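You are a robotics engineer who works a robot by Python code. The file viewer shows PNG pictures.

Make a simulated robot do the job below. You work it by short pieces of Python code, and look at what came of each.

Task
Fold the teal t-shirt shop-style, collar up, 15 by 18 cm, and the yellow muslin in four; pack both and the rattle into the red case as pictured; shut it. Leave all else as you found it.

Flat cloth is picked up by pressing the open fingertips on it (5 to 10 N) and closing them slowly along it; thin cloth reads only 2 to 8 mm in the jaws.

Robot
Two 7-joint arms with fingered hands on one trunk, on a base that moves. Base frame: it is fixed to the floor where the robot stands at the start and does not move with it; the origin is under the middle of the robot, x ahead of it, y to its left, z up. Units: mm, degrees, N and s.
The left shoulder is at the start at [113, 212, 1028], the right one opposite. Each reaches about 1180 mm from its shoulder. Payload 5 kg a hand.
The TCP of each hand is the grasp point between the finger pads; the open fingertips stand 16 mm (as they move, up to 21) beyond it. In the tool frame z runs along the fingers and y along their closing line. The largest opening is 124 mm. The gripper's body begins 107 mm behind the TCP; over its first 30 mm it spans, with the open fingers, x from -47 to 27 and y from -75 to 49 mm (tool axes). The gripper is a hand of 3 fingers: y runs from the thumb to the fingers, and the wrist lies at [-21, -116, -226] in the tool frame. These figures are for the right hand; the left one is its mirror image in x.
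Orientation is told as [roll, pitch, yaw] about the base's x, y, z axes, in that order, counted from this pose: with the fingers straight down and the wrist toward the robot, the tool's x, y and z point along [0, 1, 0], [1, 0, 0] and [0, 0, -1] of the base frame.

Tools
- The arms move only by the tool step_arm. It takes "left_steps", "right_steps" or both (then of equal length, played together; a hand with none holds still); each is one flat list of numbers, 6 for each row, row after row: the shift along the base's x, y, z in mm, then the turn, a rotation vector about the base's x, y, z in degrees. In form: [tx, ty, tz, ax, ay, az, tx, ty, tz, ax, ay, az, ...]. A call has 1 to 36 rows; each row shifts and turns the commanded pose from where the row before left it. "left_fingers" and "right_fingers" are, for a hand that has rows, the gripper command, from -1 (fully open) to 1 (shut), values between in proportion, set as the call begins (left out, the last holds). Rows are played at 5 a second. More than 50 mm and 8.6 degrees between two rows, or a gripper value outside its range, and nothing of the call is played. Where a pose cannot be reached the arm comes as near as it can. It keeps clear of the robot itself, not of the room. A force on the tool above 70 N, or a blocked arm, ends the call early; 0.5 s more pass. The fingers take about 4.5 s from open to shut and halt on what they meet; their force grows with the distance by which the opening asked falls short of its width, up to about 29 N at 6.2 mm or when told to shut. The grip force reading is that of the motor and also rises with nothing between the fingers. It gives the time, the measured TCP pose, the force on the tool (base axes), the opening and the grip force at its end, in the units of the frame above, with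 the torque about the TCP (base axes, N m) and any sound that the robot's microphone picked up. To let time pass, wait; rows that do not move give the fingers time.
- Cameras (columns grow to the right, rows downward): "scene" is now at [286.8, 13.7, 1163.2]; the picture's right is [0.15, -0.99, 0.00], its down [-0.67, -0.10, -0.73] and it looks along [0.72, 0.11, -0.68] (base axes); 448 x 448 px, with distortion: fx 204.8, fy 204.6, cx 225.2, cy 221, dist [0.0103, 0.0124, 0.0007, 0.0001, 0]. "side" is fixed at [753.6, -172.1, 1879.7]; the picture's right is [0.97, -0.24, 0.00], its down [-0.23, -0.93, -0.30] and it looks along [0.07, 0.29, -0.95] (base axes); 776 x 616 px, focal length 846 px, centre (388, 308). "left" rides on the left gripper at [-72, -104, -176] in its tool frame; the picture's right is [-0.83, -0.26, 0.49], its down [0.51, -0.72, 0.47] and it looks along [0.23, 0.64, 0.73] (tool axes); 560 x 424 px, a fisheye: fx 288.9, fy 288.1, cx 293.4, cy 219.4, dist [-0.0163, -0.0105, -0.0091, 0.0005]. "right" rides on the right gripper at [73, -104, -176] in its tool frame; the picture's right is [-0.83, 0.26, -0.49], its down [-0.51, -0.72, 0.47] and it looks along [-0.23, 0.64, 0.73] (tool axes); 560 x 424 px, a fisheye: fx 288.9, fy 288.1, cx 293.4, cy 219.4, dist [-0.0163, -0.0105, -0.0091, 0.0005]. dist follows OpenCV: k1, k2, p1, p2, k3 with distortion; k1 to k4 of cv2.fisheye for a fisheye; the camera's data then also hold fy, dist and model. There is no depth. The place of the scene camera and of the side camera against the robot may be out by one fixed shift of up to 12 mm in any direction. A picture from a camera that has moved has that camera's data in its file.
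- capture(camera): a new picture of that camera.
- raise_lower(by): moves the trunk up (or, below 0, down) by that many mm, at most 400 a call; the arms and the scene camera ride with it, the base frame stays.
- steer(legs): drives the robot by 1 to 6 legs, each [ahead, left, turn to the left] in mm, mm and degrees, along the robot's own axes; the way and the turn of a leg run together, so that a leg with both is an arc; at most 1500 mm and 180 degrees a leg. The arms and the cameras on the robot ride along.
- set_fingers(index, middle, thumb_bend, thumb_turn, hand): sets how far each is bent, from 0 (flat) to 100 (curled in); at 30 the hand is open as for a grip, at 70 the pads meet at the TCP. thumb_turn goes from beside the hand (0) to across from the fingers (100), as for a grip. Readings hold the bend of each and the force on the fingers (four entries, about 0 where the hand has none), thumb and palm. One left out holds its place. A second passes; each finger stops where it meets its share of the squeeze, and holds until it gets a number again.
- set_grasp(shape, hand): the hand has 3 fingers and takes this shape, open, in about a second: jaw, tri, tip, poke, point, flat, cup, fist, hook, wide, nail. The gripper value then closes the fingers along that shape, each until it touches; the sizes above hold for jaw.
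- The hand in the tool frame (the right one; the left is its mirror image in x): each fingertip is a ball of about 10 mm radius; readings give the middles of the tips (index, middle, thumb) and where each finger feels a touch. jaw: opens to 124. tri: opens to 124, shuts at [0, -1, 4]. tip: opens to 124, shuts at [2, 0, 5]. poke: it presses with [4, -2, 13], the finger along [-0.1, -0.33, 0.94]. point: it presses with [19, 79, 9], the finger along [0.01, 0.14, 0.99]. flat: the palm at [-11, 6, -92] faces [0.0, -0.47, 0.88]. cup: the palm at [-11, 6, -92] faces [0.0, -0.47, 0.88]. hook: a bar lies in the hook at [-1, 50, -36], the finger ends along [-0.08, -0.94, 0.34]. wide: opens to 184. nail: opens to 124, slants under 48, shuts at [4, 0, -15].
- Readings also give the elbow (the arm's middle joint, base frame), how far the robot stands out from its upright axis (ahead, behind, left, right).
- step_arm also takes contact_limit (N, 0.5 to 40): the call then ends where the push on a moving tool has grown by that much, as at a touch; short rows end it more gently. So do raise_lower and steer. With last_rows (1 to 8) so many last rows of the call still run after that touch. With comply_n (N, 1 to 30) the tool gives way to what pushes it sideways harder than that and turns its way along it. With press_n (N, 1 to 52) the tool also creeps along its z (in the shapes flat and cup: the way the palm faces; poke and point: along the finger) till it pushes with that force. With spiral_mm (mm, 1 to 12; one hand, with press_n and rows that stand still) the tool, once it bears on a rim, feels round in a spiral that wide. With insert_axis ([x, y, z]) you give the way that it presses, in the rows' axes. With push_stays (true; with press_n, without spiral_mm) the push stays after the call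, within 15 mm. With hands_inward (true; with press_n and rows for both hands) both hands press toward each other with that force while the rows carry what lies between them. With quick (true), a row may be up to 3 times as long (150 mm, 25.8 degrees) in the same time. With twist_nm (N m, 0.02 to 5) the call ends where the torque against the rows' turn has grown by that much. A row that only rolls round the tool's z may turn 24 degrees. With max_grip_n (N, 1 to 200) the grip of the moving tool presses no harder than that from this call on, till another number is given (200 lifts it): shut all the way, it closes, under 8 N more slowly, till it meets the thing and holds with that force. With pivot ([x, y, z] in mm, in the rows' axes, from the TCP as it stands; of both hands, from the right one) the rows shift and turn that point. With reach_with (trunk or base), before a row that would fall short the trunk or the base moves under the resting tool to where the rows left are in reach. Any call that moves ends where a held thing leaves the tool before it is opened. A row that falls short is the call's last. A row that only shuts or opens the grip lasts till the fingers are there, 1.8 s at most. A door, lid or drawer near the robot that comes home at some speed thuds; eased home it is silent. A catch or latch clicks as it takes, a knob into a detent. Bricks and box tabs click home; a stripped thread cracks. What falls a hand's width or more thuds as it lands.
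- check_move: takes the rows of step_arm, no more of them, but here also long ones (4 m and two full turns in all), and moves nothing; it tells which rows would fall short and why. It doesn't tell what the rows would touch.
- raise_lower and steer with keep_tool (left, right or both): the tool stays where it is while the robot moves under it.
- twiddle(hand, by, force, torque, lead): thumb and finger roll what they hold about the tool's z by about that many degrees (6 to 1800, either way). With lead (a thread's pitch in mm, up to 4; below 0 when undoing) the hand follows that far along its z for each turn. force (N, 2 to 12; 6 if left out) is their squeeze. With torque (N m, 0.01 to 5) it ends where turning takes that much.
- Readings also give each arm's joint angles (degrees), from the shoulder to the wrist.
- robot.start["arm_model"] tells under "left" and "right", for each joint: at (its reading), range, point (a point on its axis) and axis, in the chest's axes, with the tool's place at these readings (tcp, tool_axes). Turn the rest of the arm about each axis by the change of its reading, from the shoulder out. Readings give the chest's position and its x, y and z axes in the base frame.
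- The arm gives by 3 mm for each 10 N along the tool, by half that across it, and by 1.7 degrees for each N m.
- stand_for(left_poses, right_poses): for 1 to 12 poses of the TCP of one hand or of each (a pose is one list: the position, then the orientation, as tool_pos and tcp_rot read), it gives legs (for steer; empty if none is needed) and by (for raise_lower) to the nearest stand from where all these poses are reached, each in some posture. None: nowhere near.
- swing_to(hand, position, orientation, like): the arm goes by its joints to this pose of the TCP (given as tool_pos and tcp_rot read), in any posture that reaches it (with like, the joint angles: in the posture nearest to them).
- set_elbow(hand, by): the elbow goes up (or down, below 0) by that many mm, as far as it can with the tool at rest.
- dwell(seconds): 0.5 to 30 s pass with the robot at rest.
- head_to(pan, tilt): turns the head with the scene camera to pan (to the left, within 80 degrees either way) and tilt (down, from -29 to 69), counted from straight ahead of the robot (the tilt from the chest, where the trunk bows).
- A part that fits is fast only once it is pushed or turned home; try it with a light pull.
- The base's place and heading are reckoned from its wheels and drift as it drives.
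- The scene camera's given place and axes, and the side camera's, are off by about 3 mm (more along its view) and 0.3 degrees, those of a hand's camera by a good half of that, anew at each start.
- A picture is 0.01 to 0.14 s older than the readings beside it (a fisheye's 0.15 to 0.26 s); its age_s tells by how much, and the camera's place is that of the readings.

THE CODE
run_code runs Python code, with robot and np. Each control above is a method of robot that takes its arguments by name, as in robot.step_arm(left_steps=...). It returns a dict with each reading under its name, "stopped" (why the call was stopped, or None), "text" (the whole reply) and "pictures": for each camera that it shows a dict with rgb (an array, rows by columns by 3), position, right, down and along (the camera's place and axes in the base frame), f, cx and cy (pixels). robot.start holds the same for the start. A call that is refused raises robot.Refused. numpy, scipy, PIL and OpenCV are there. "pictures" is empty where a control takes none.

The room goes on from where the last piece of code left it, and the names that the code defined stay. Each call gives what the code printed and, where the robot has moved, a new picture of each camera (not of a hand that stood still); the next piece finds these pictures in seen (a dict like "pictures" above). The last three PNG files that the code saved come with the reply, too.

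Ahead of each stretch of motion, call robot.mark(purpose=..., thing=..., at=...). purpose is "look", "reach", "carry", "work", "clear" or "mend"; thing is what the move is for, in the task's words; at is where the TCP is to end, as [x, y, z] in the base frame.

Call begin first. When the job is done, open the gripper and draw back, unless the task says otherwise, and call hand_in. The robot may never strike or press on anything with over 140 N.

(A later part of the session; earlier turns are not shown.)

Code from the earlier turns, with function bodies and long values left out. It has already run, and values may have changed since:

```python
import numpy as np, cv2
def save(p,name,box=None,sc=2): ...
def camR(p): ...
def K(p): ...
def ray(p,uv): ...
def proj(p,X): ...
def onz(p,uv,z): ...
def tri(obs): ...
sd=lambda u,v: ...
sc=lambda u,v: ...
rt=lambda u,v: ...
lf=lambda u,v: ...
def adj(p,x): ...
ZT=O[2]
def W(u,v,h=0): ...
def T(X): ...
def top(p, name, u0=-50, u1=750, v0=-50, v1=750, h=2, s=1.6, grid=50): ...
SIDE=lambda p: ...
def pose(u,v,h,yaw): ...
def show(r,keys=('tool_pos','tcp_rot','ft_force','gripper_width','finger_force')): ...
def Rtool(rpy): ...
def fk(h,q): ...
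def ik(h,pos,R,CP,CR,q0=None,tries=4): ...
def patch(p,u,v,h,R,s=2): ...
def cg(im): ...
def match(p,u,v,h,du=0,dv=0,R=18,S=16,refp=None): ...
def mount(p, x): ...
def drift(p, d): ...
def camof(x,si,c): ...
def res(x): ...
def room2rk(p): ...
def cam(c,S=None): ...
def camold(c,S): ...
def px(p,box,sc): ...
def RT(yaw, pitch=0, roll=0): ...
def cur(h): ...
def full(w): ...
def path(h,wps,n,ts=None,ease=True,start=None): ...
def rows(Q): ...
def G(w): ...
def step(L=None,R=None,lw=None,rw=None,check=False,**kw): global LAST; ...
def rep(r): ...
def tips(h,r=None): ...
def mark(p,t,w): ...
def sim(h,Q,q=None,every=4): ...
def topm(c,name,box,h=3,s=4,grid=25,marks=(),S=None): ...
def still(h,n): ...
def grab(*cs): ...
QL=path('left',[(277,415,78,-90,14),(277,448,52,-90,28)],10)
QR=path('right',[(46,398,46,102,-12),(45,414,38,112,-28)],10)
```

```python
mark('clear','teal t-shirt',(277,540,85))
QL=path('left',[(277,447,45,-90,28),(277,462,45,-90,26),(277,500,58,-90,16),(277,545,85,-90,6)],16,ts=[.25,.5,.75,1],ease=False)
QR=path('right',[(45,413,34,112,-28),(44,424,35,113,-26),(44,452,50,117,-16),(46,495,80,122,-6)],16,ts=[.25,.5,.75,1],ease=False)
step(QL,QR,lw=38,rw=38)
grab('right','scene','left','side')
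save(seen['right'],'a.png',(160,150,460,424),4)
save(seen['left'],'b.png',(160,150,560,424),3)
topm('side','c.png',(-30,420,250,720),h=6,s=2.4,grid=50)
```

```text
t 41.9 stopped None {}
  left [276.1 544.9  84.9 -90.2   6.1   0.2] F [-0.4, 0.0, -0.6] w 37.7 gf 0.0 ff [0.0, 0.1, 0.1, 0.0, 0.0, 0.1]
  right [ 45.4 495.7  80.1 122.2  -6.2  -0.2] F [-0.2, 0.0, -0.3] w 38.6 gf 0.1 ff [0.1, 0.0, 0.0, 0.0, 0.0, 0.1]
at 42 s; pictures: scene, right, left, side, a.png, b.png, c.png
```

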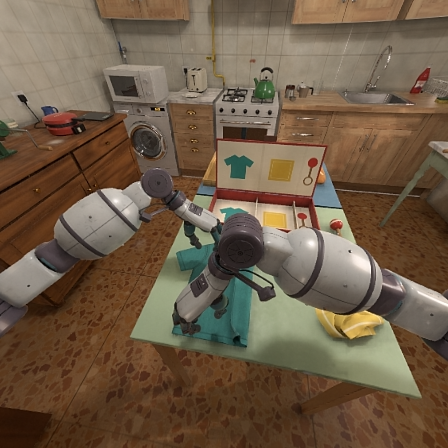

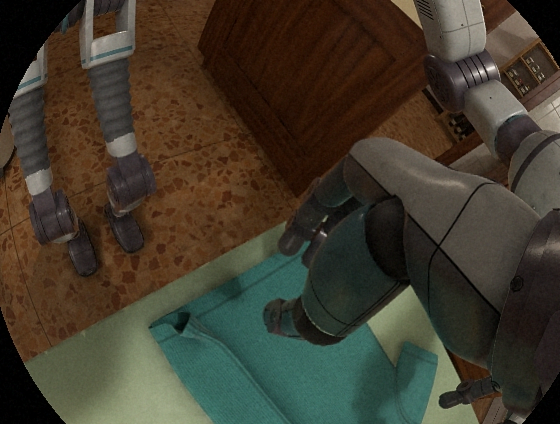

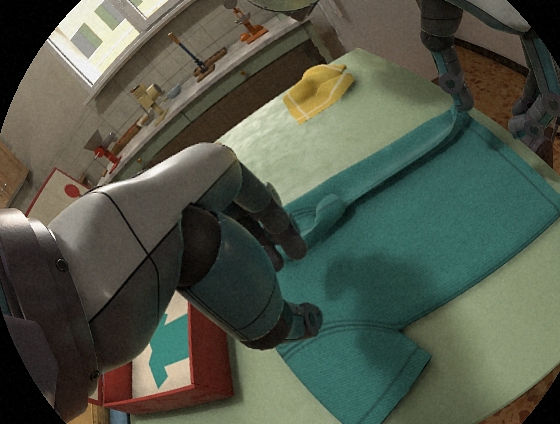

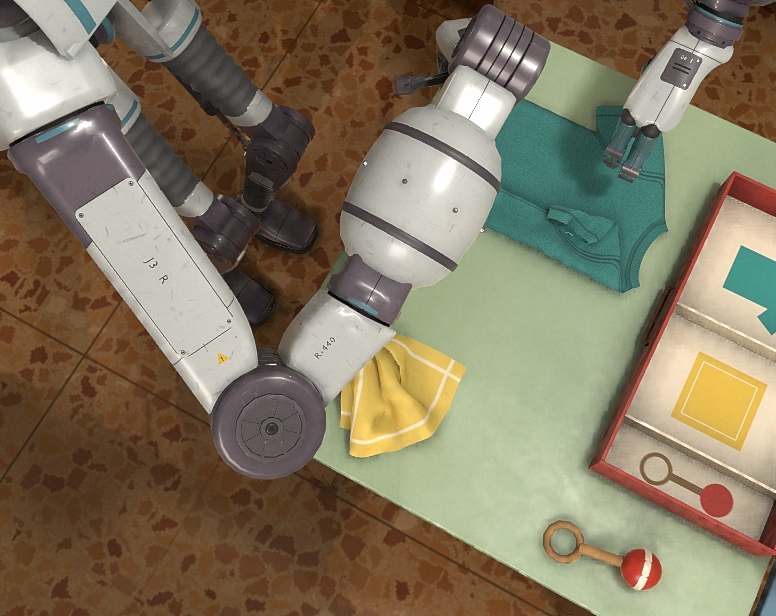

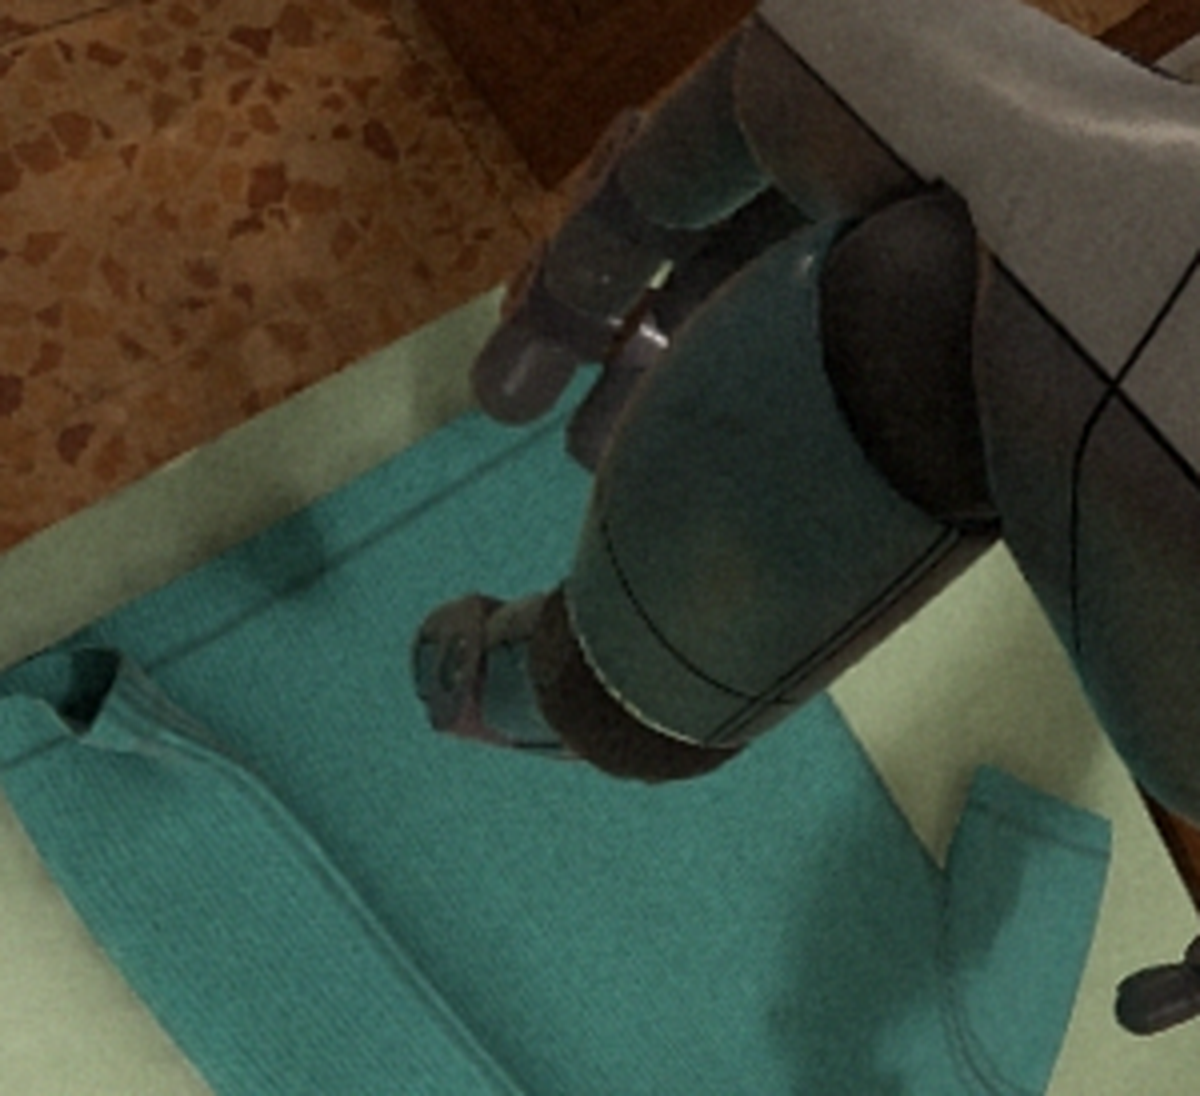

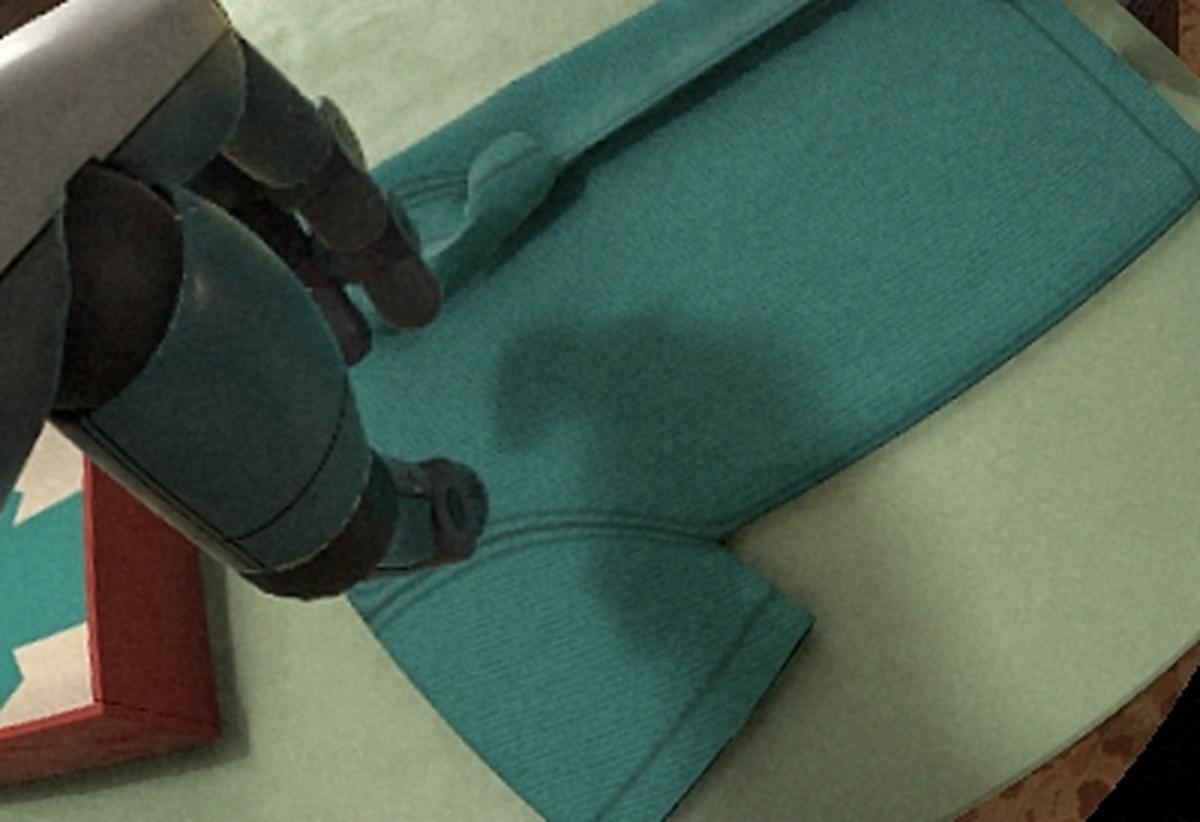

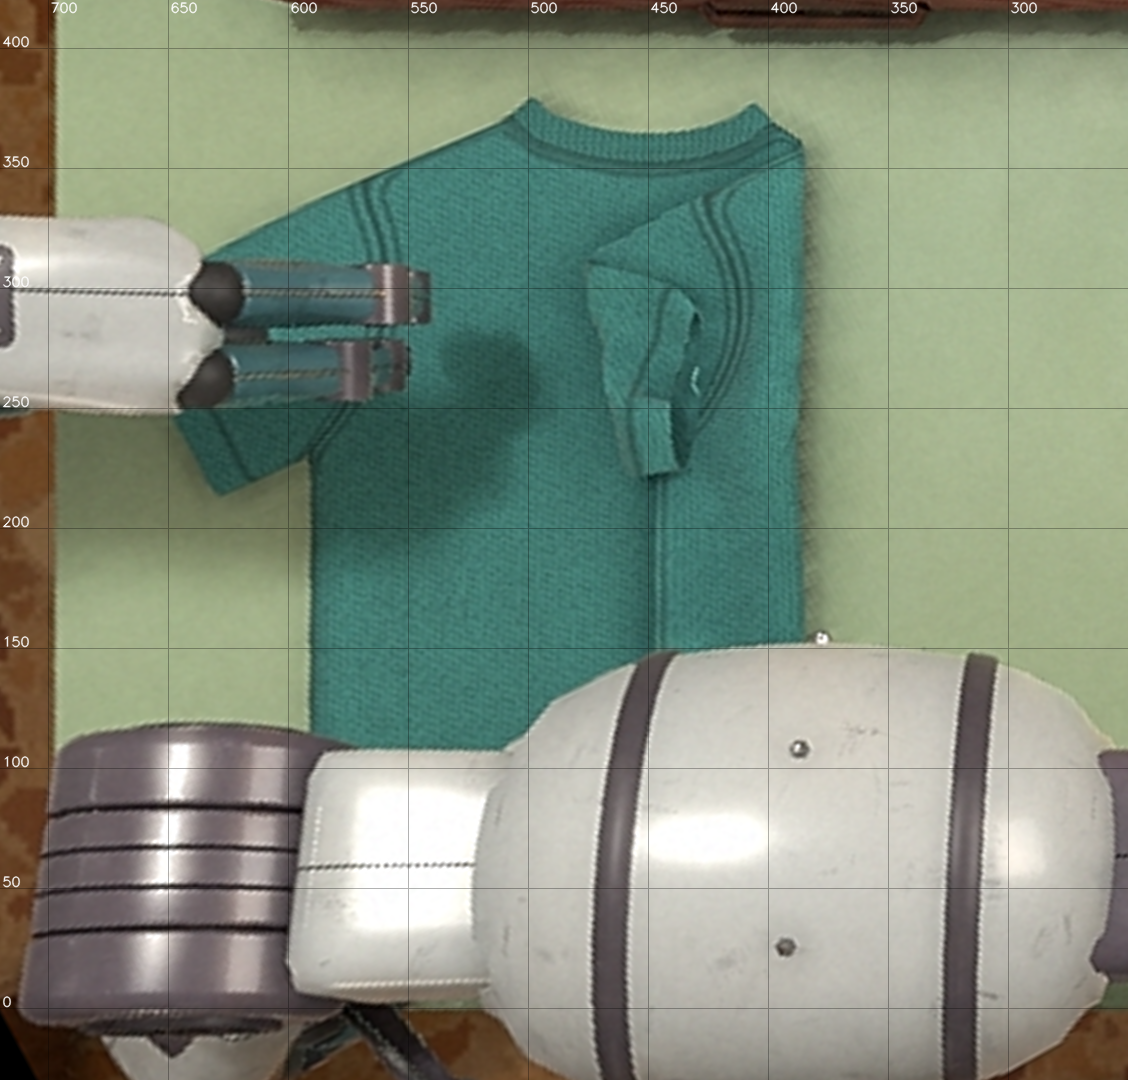

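```python
save(seen['left'],'a.png',(270,170,380,270),10)
save(seen['side'],'b.png',(530,180,640,280),10)
save(seen['right'],'c.png',(135,290,245,390),10)
```

```text
at 42 s; pictures: a.png, b.png, c.png
```

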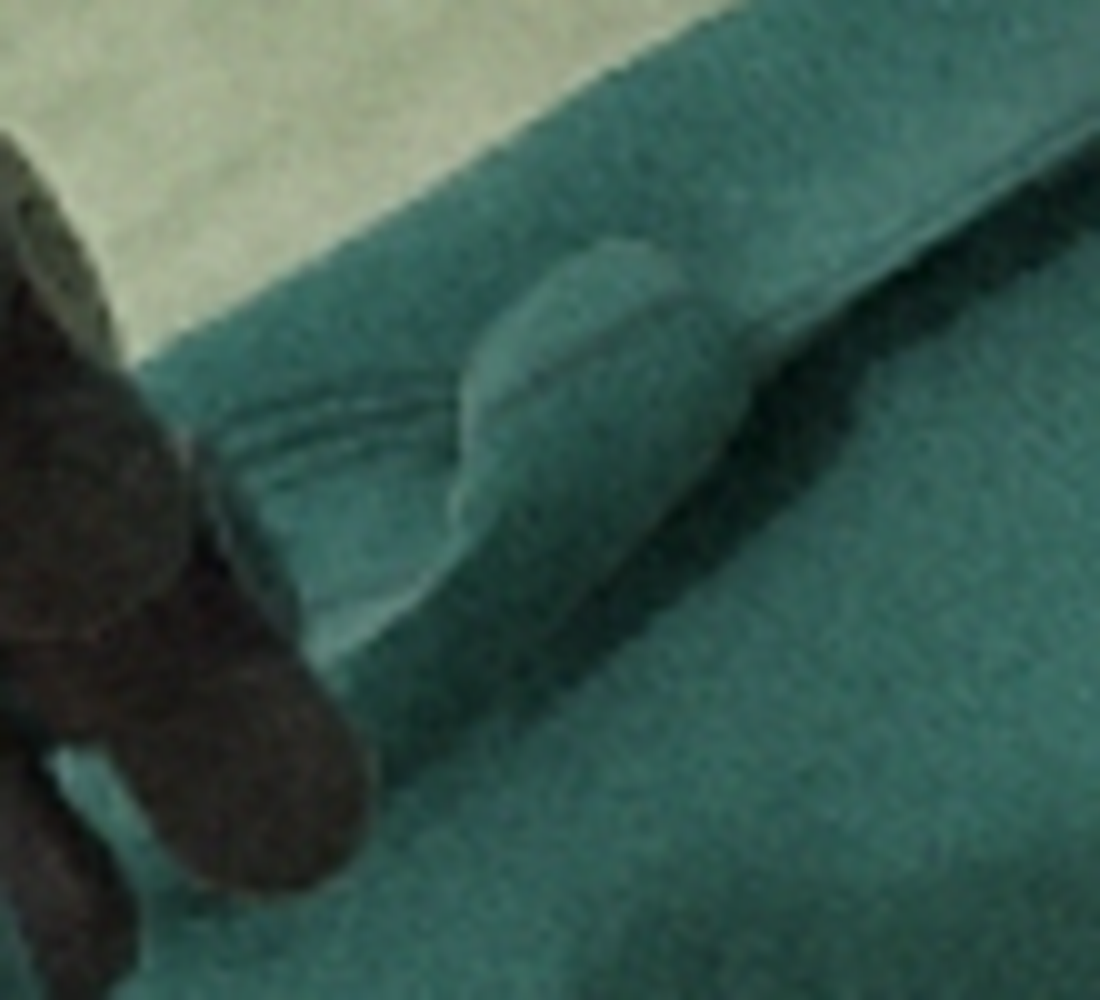

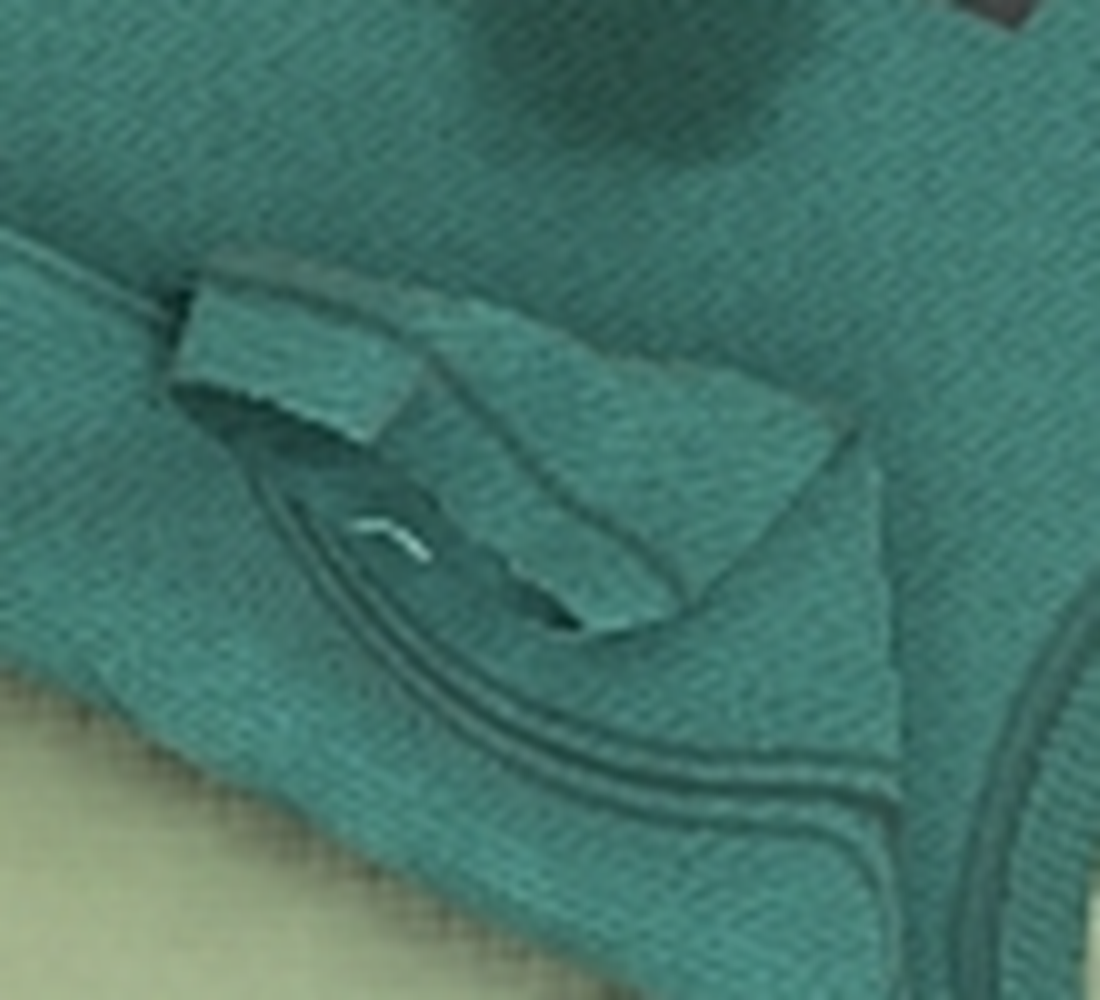

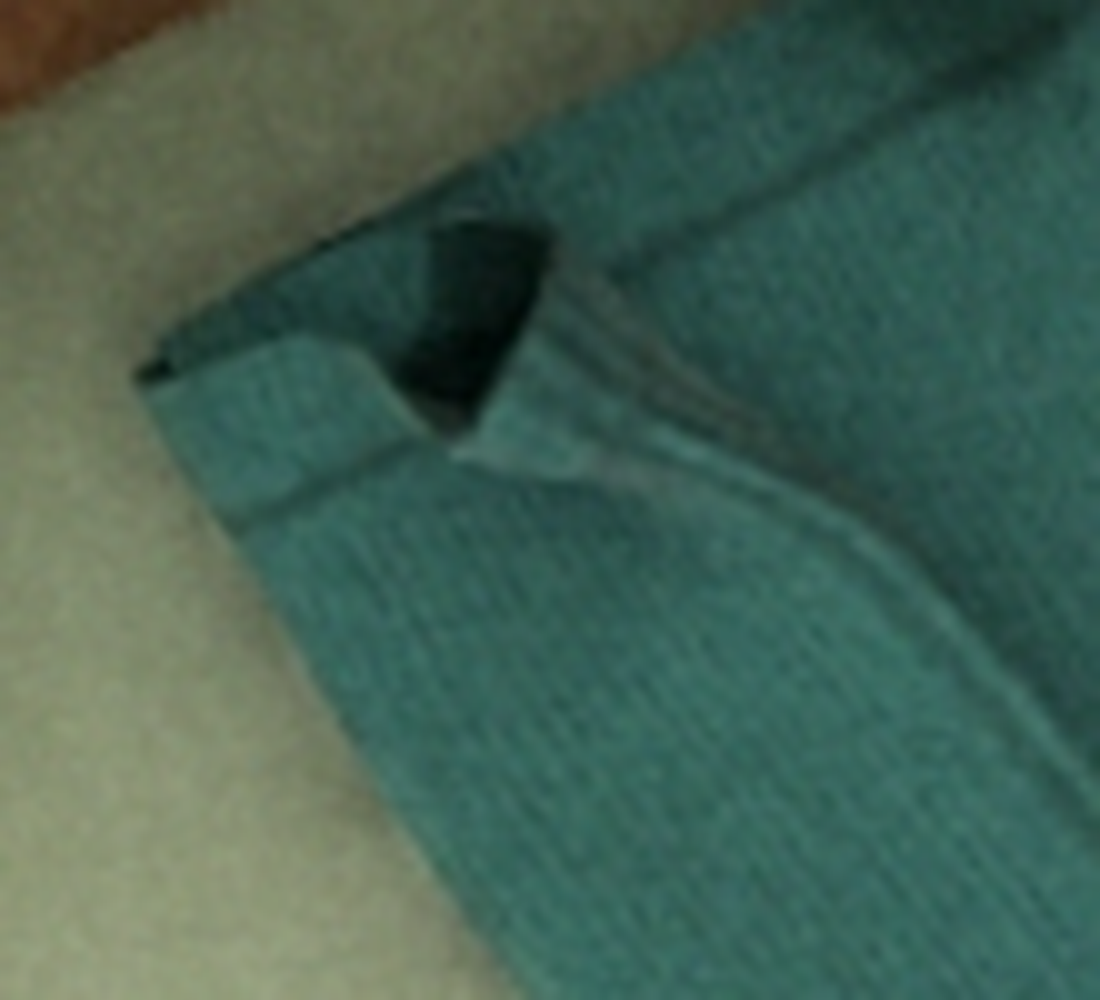

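```python
a=px(cam('left'),(270,170),10); b=px(cam('side'),(530,180),10); c=px(cam('right'),(135,290),10)
for n,o in dict(st1=[a(720,298),b(207,280)],st2=[a(468,417),b(425,352)],cf=[a(480,335),b(373,440)],cf0=[a(655,243),b(170,378)],pit=[a(770,350),b(165,320)]).items():
    X,e=tri(o); print(n,T(X),e)
save(seen['left'],'a.png',(410,70,510,170),10)
print(T(onz(cam('right'),c(140,377)[1],ZT+6)),T(onz(cam('right'),c(555,235)[1],ZT+20)),T(onz(cam('right'),c(455,455)[1],ZT+25)))
```

```text
st1 [223.9 442.   28.1] [array([ 0.3, -0.2]), array([0.3, 0.2])]
st2 [254.1 443.4  34. ] [array([ 0.1, -0.1]), array([0.1, 0.1])]
cf [251.7 429.7  30.8] [array([-1.1,  0.7]), array([-1.1, -0.3])]
cf0 [226.6 427.3  26.6] [array([ 1.1, -0.7]), array([1. , 0.5])]
pit [221.9 440.2  15.3] [array([ 1. , -0.7]), array([0.9, 0.4])]
[ 21.2 389.1   6. ] [ 28.7 426.9  20. ] [ 40.  408.5  25. ]
at 42 s; pictures: a.png
```

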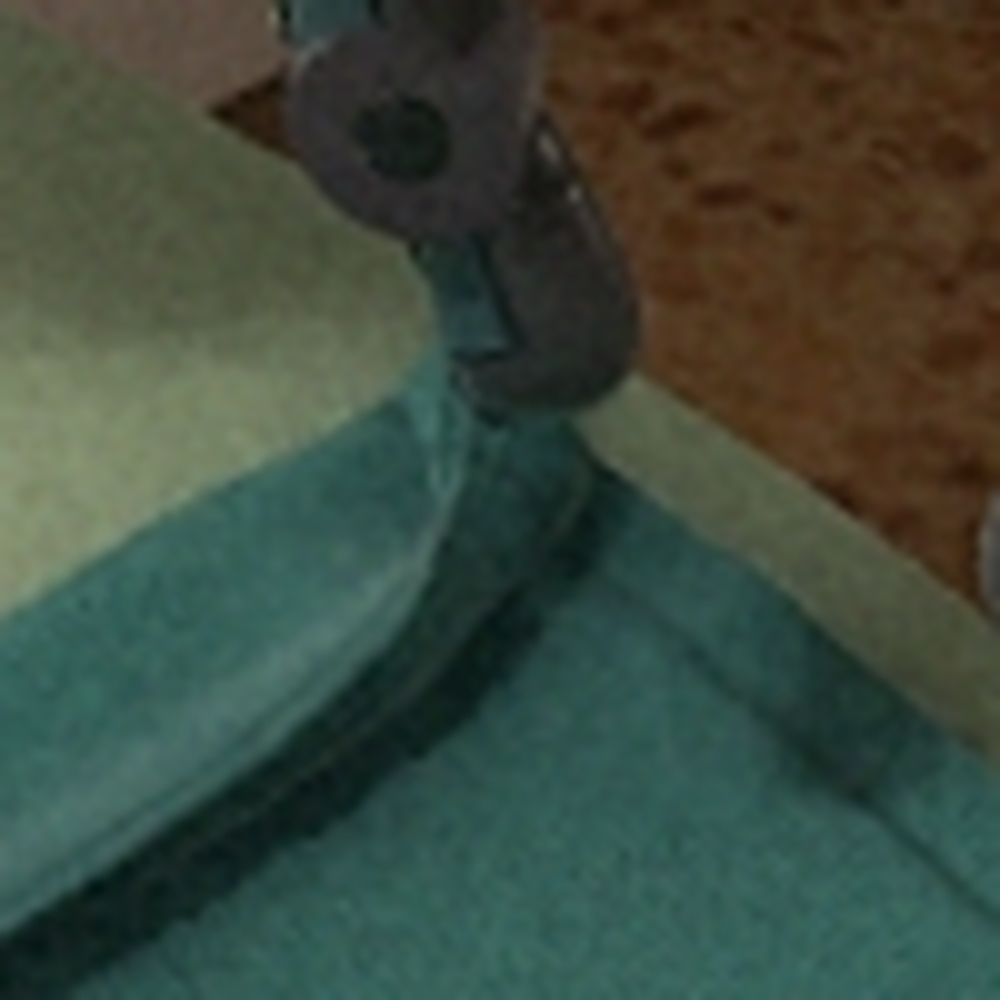

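```python
mark('work','teal t-shirt',(262,545,33))
QL=path('left',[(262,440,68,-90,1),(252,376,50,-90,1),(250,372,32,-90,1)],11)
QR=path('right',[(58,420,62,120,0),(70,366,46,120,1),(71,364,29,120,1)],11)
QL2=path('left',[(252,440,32,-90,1),(258,500,32,-90,1),(262,545,33,-90,1),(268,585,62,-90,1)],20,start=QL[-1],ts=[.32,.6,.82,1],ease=False)
QR2=path('right',[(42,412,29,115,1),(33,452,29,110,1),(32,485,30,112,1),(40,530,58,122,1)],20,start=QR[-1],ts=[.32,.6,.82,1],ease=False)
step(np.r_[QL,QL2[1:]],np.r_[QR,QR2[1:]])
grab('right','scene','left','side')
save(seen['right'],'a.png',(60,170,400,424),3.5)
save(seen['left'],'b.png',(220,70,560,324),3.5)
topm('side','c.png',(-30,420,250,720),h=6,s=2.4,grid=50)
```

```text
t 48.5 stopped None {}
  left [268.9 584.5  62.6 -89.9   1.1  -0.3] F [-0.1, 0.4, -0.6] w 37.6 gf 0.0 ff [0.1, 0.0, 0.1, 0.0, 0.0, 0.0]
  right [ 39.6 529.6  58.3 121.7   1.3  -0.1] F [-0.2, 0.0, 0.0] w 38.6 gf 0.0 ff [0.0, 0.0, 0.1, 0.0, 0.0, 0.1]
at 49 s; pictures: scene, right, left, side, a.png, b.png, c.png
```

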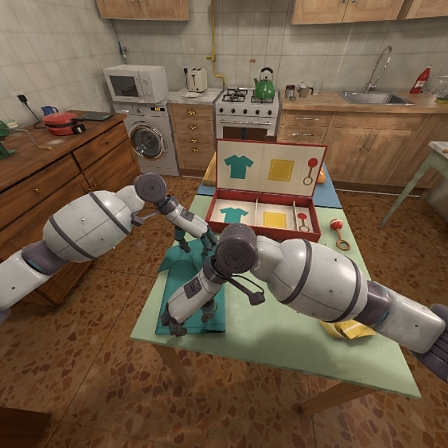

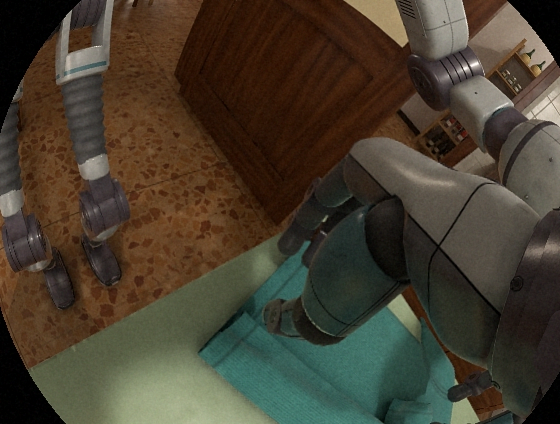

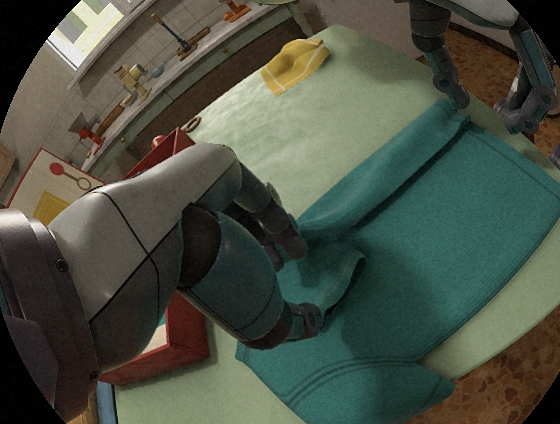

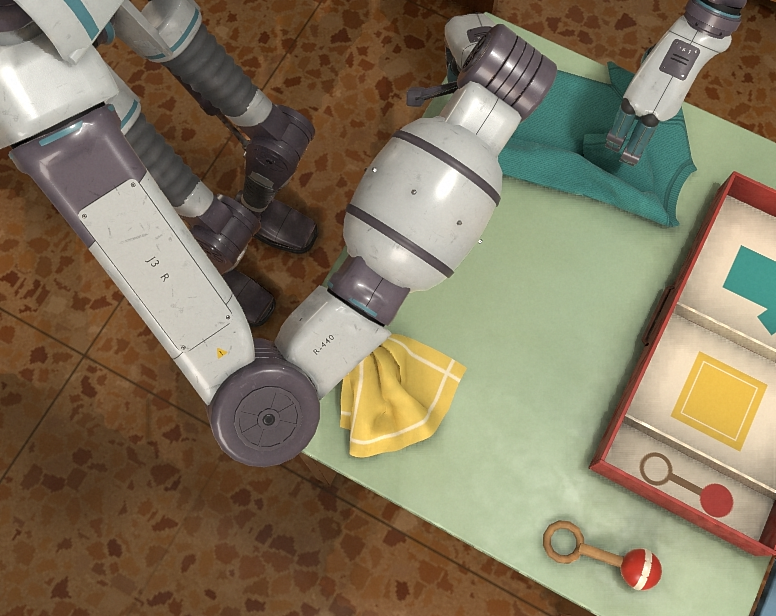

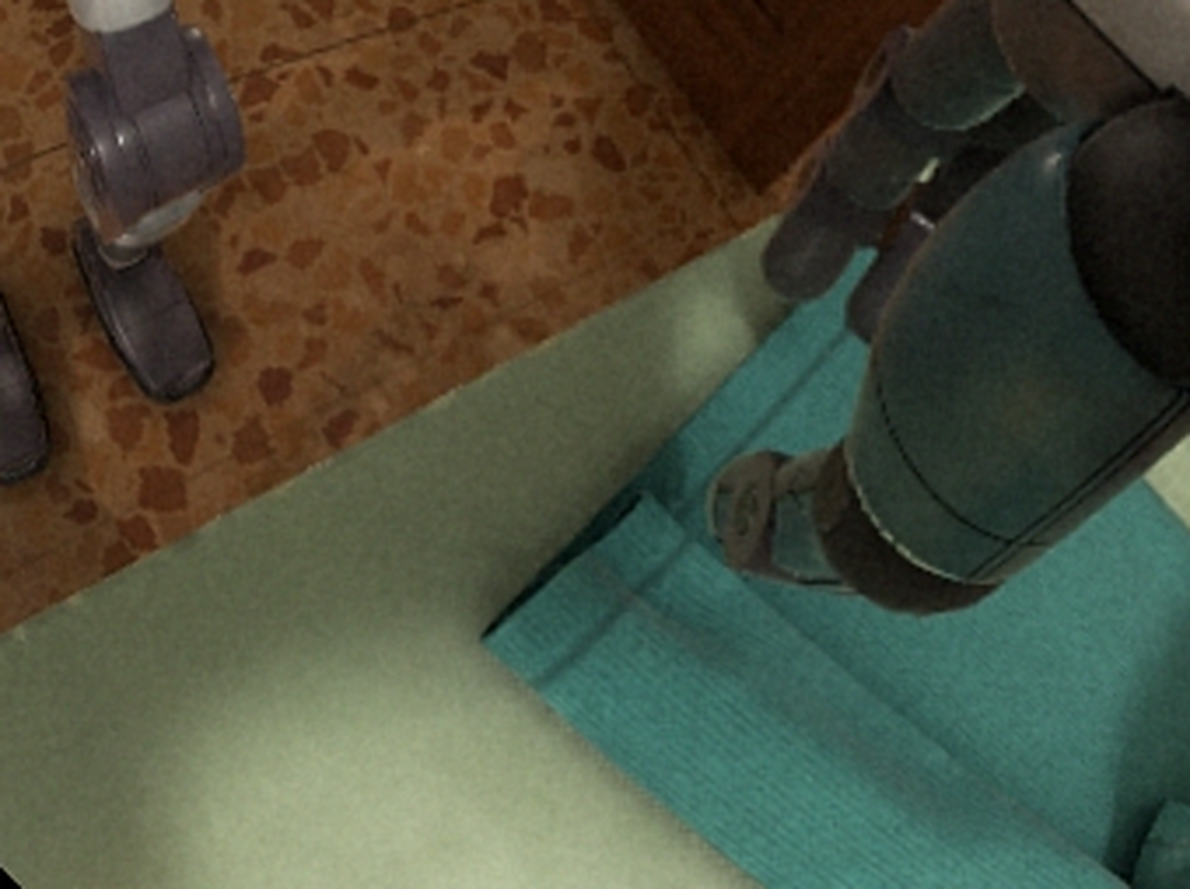

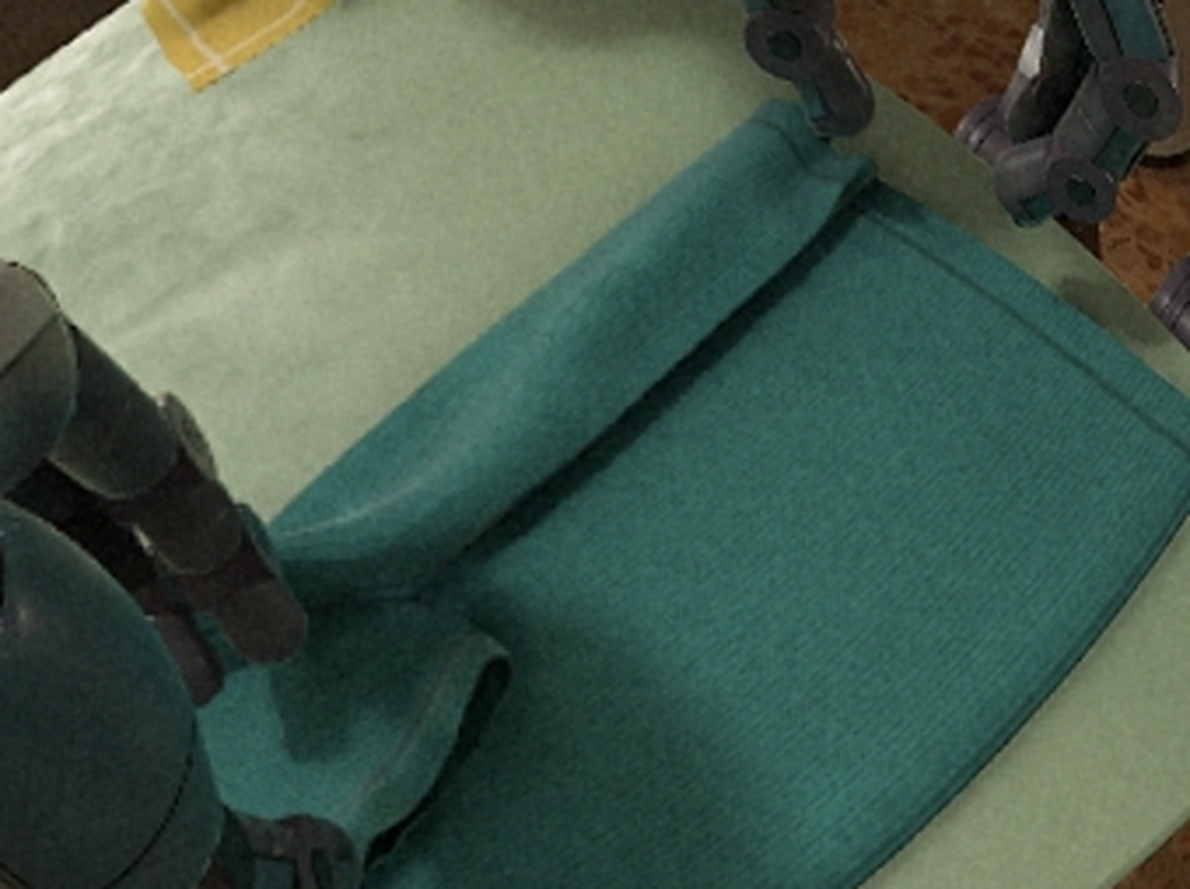

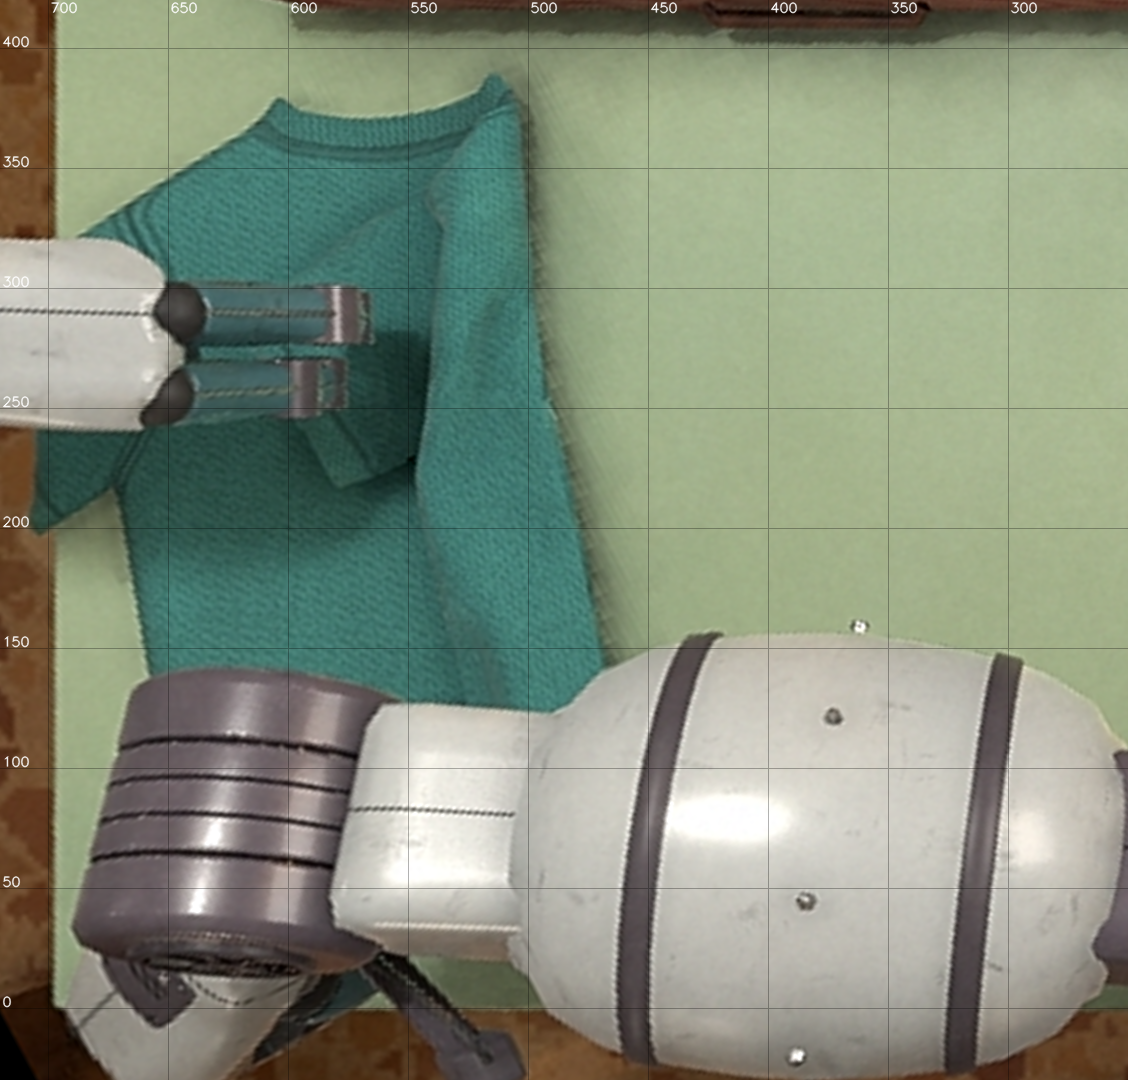

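```python
topm('left','a.png',(-30,420,380,780),h=8,s=2.4,grid=50)
topm('right','b.png',(-30,420,380,780),h=5,s=2.4,grid=50)
save(seen['side'],'c.png',(490,50,710,250),6)
```

```text
at 49 s; pictures: a.png, b.png, c.png
```

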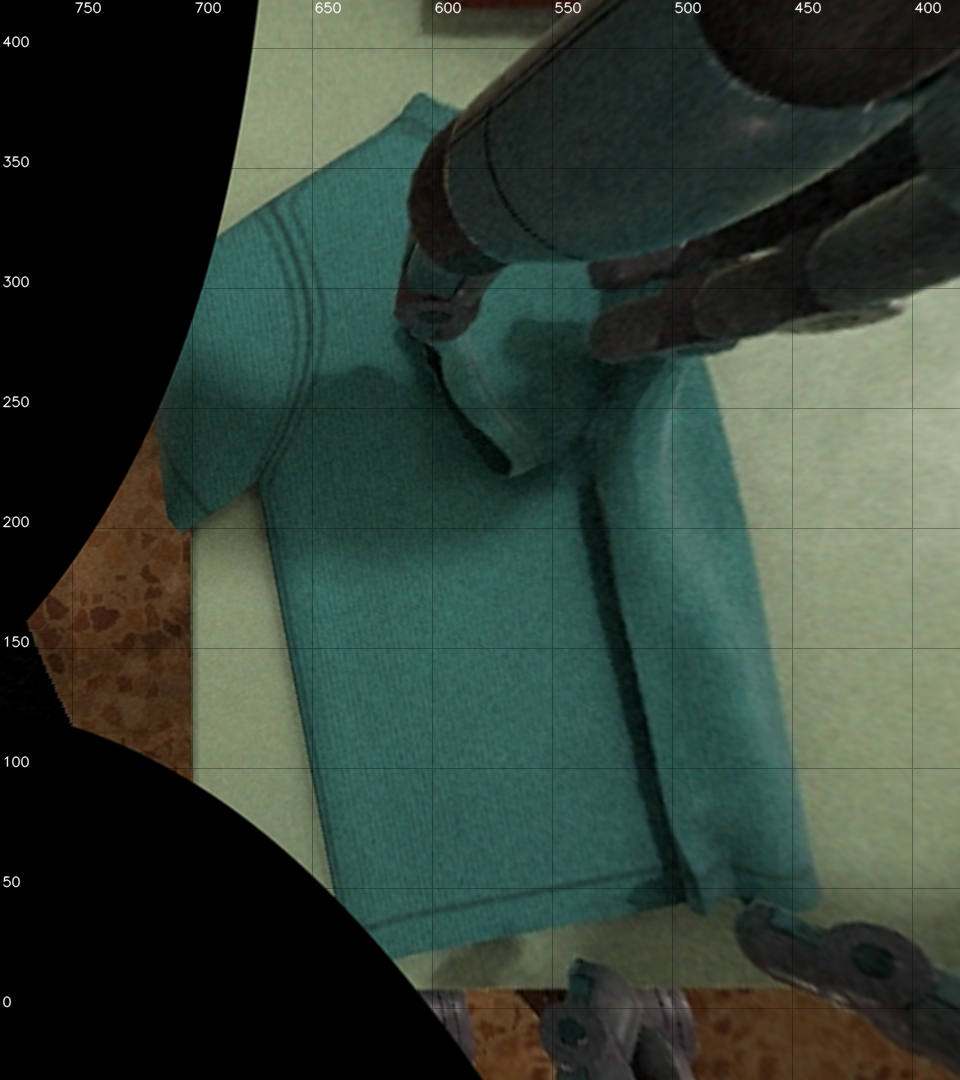

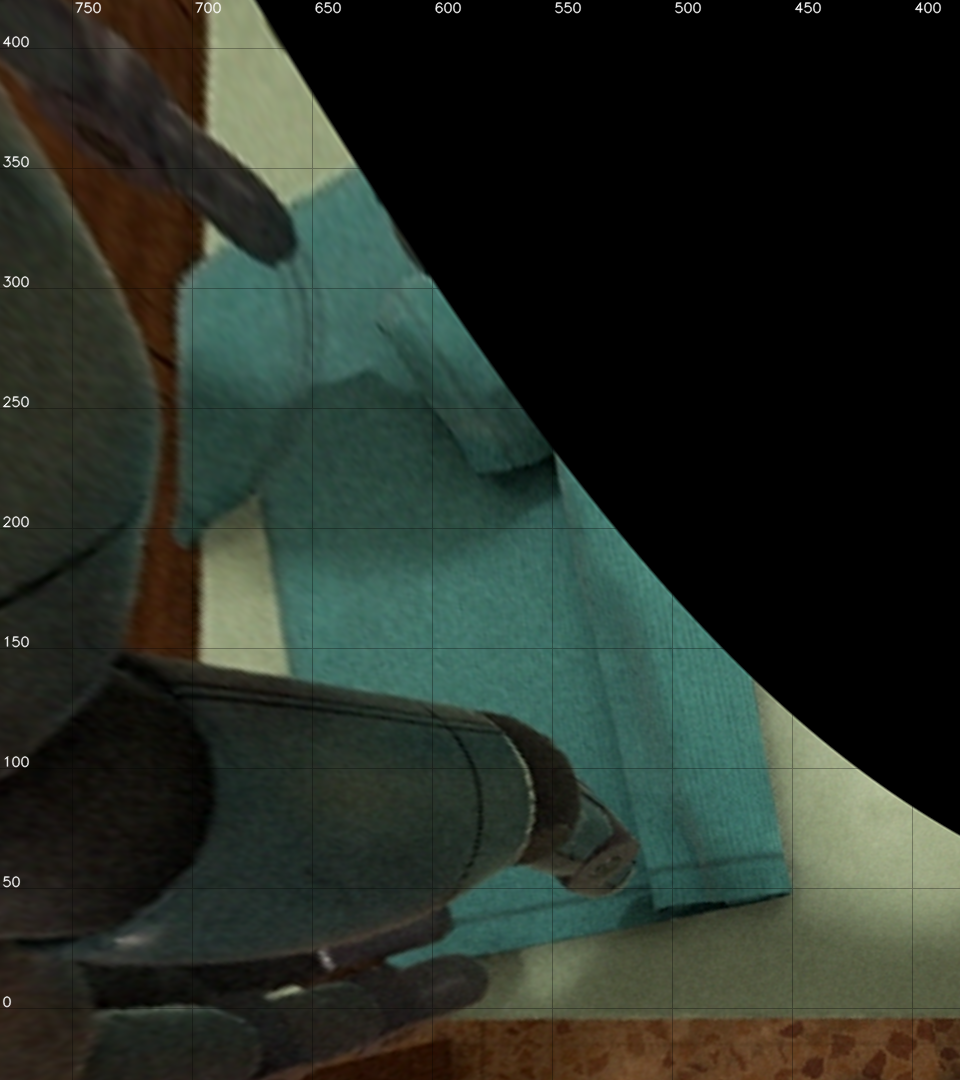

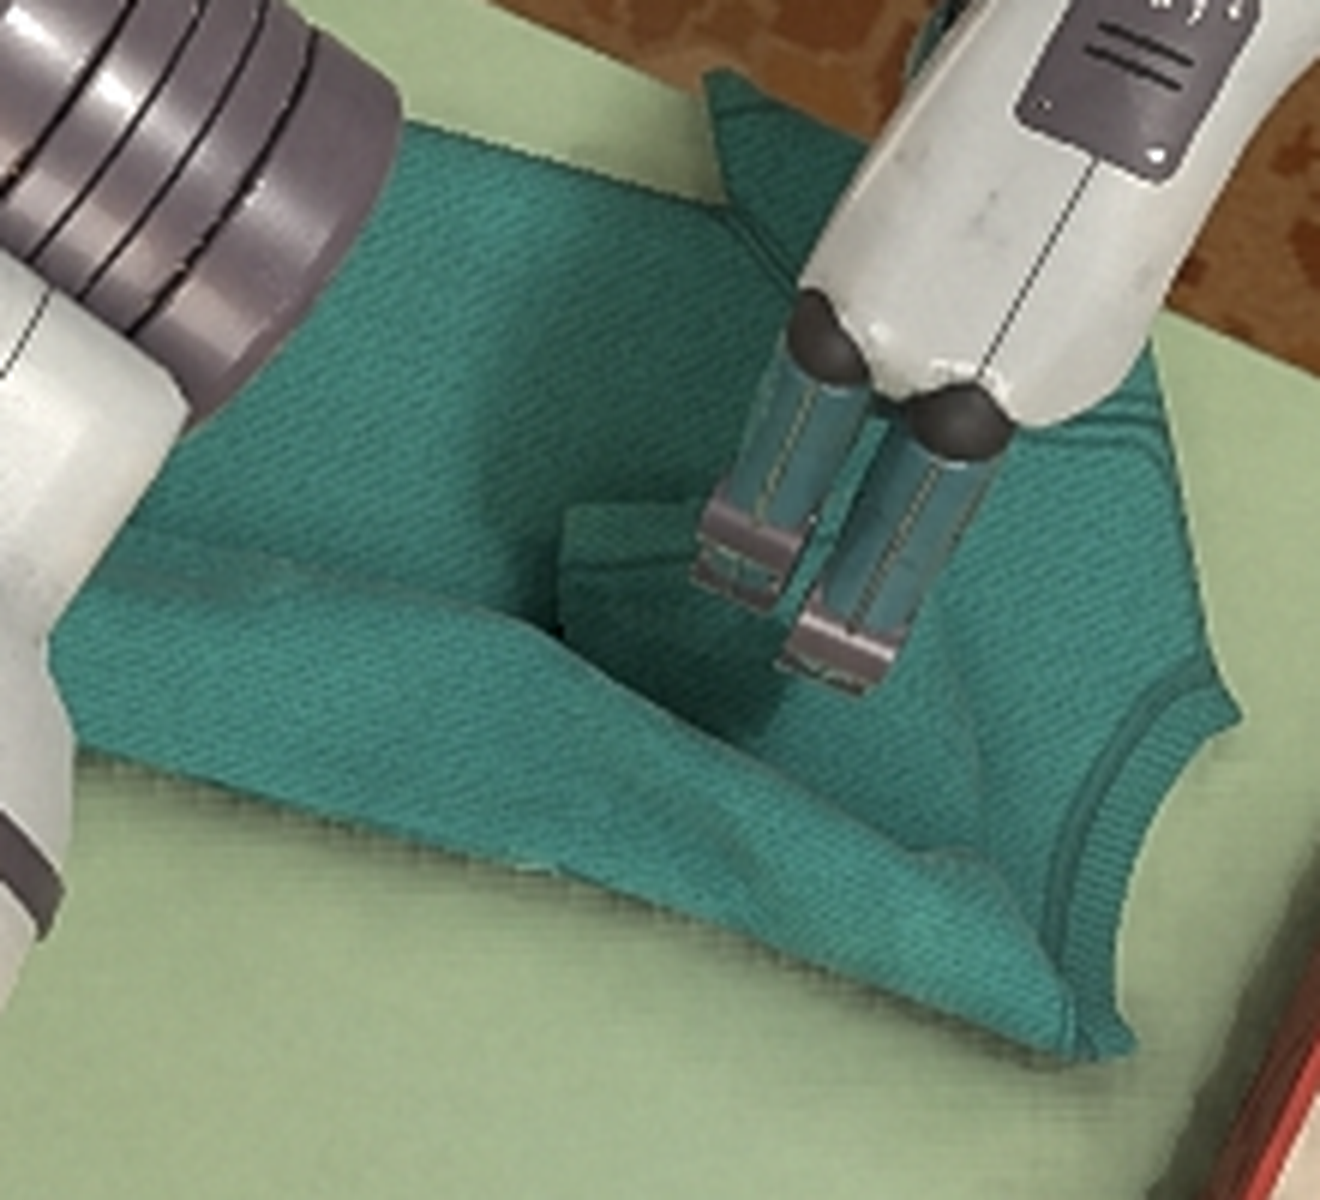

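```python
mark('mend','teal t-shirt',(75,521,25))
QL=path('left',[(282,578,55,-84,-6),(288,574,41,-81,-12)],9)
QR=path('right',[(66,524,46,106,-2),(75,521,29,100,-3)],9)
step(QL,QR); print(tips('left'))
r=step(None,still('right',5),press_n=3); print(tips('right'),r['right_moment'])
grab('right','left','side')
save(seen['right'],'a.png',(160,190,400,424),4.5)
save(seen['left'],'b.png',(220,130,480,384),4)
```

```text
t 51.1 stopped None {}
  left [288.7 573.2  41.7 -81.3 -11.9   0. ] F [-0.1, 0.1, -0.3] w 37.6 gf 0.0 ff [0.0, 0.1, 0.1, 0.0, 0.1, 0.1]
  right [ 75.5 520.8  29.  100.   -3.    0.5] F [-0.1, -0.2, -0.5] w 38.6 gf 0.1 ff [0.0, 0.1, 0.0, 0.1, 0.1, 0.0]
[[285.  545.3  30.8]
 [307.5 548.6  31.1]
 [284.4 603.1  43.9]]
t 52.5 stopped None {}
  left [288.6 573.5  41.6 -81.3 -11.8   0. ] F [0.0, 0.1, -0.4] w 37.6 gf 0.1 ff [0.0, 0.0, 0.0, 0.1, 0.0, 0.1]
  right [ 75.4 519.9  23.5 100.1  -3.    0.5] F [0.1, 0.2, 0.2] w 38.6 gf 0.0 ff [0.0, 0.0, 0.0, 0.0, 0.0, 0.1]
[[ 62.8 545.3  17. ]
 [ 85.7 549.9  17.8]
 [ 80.4 490.5  21. ]] [-0.02, 0.0, 0.0]
at 53 s; pictures: scene, right, left, side, a.png, b.png
```

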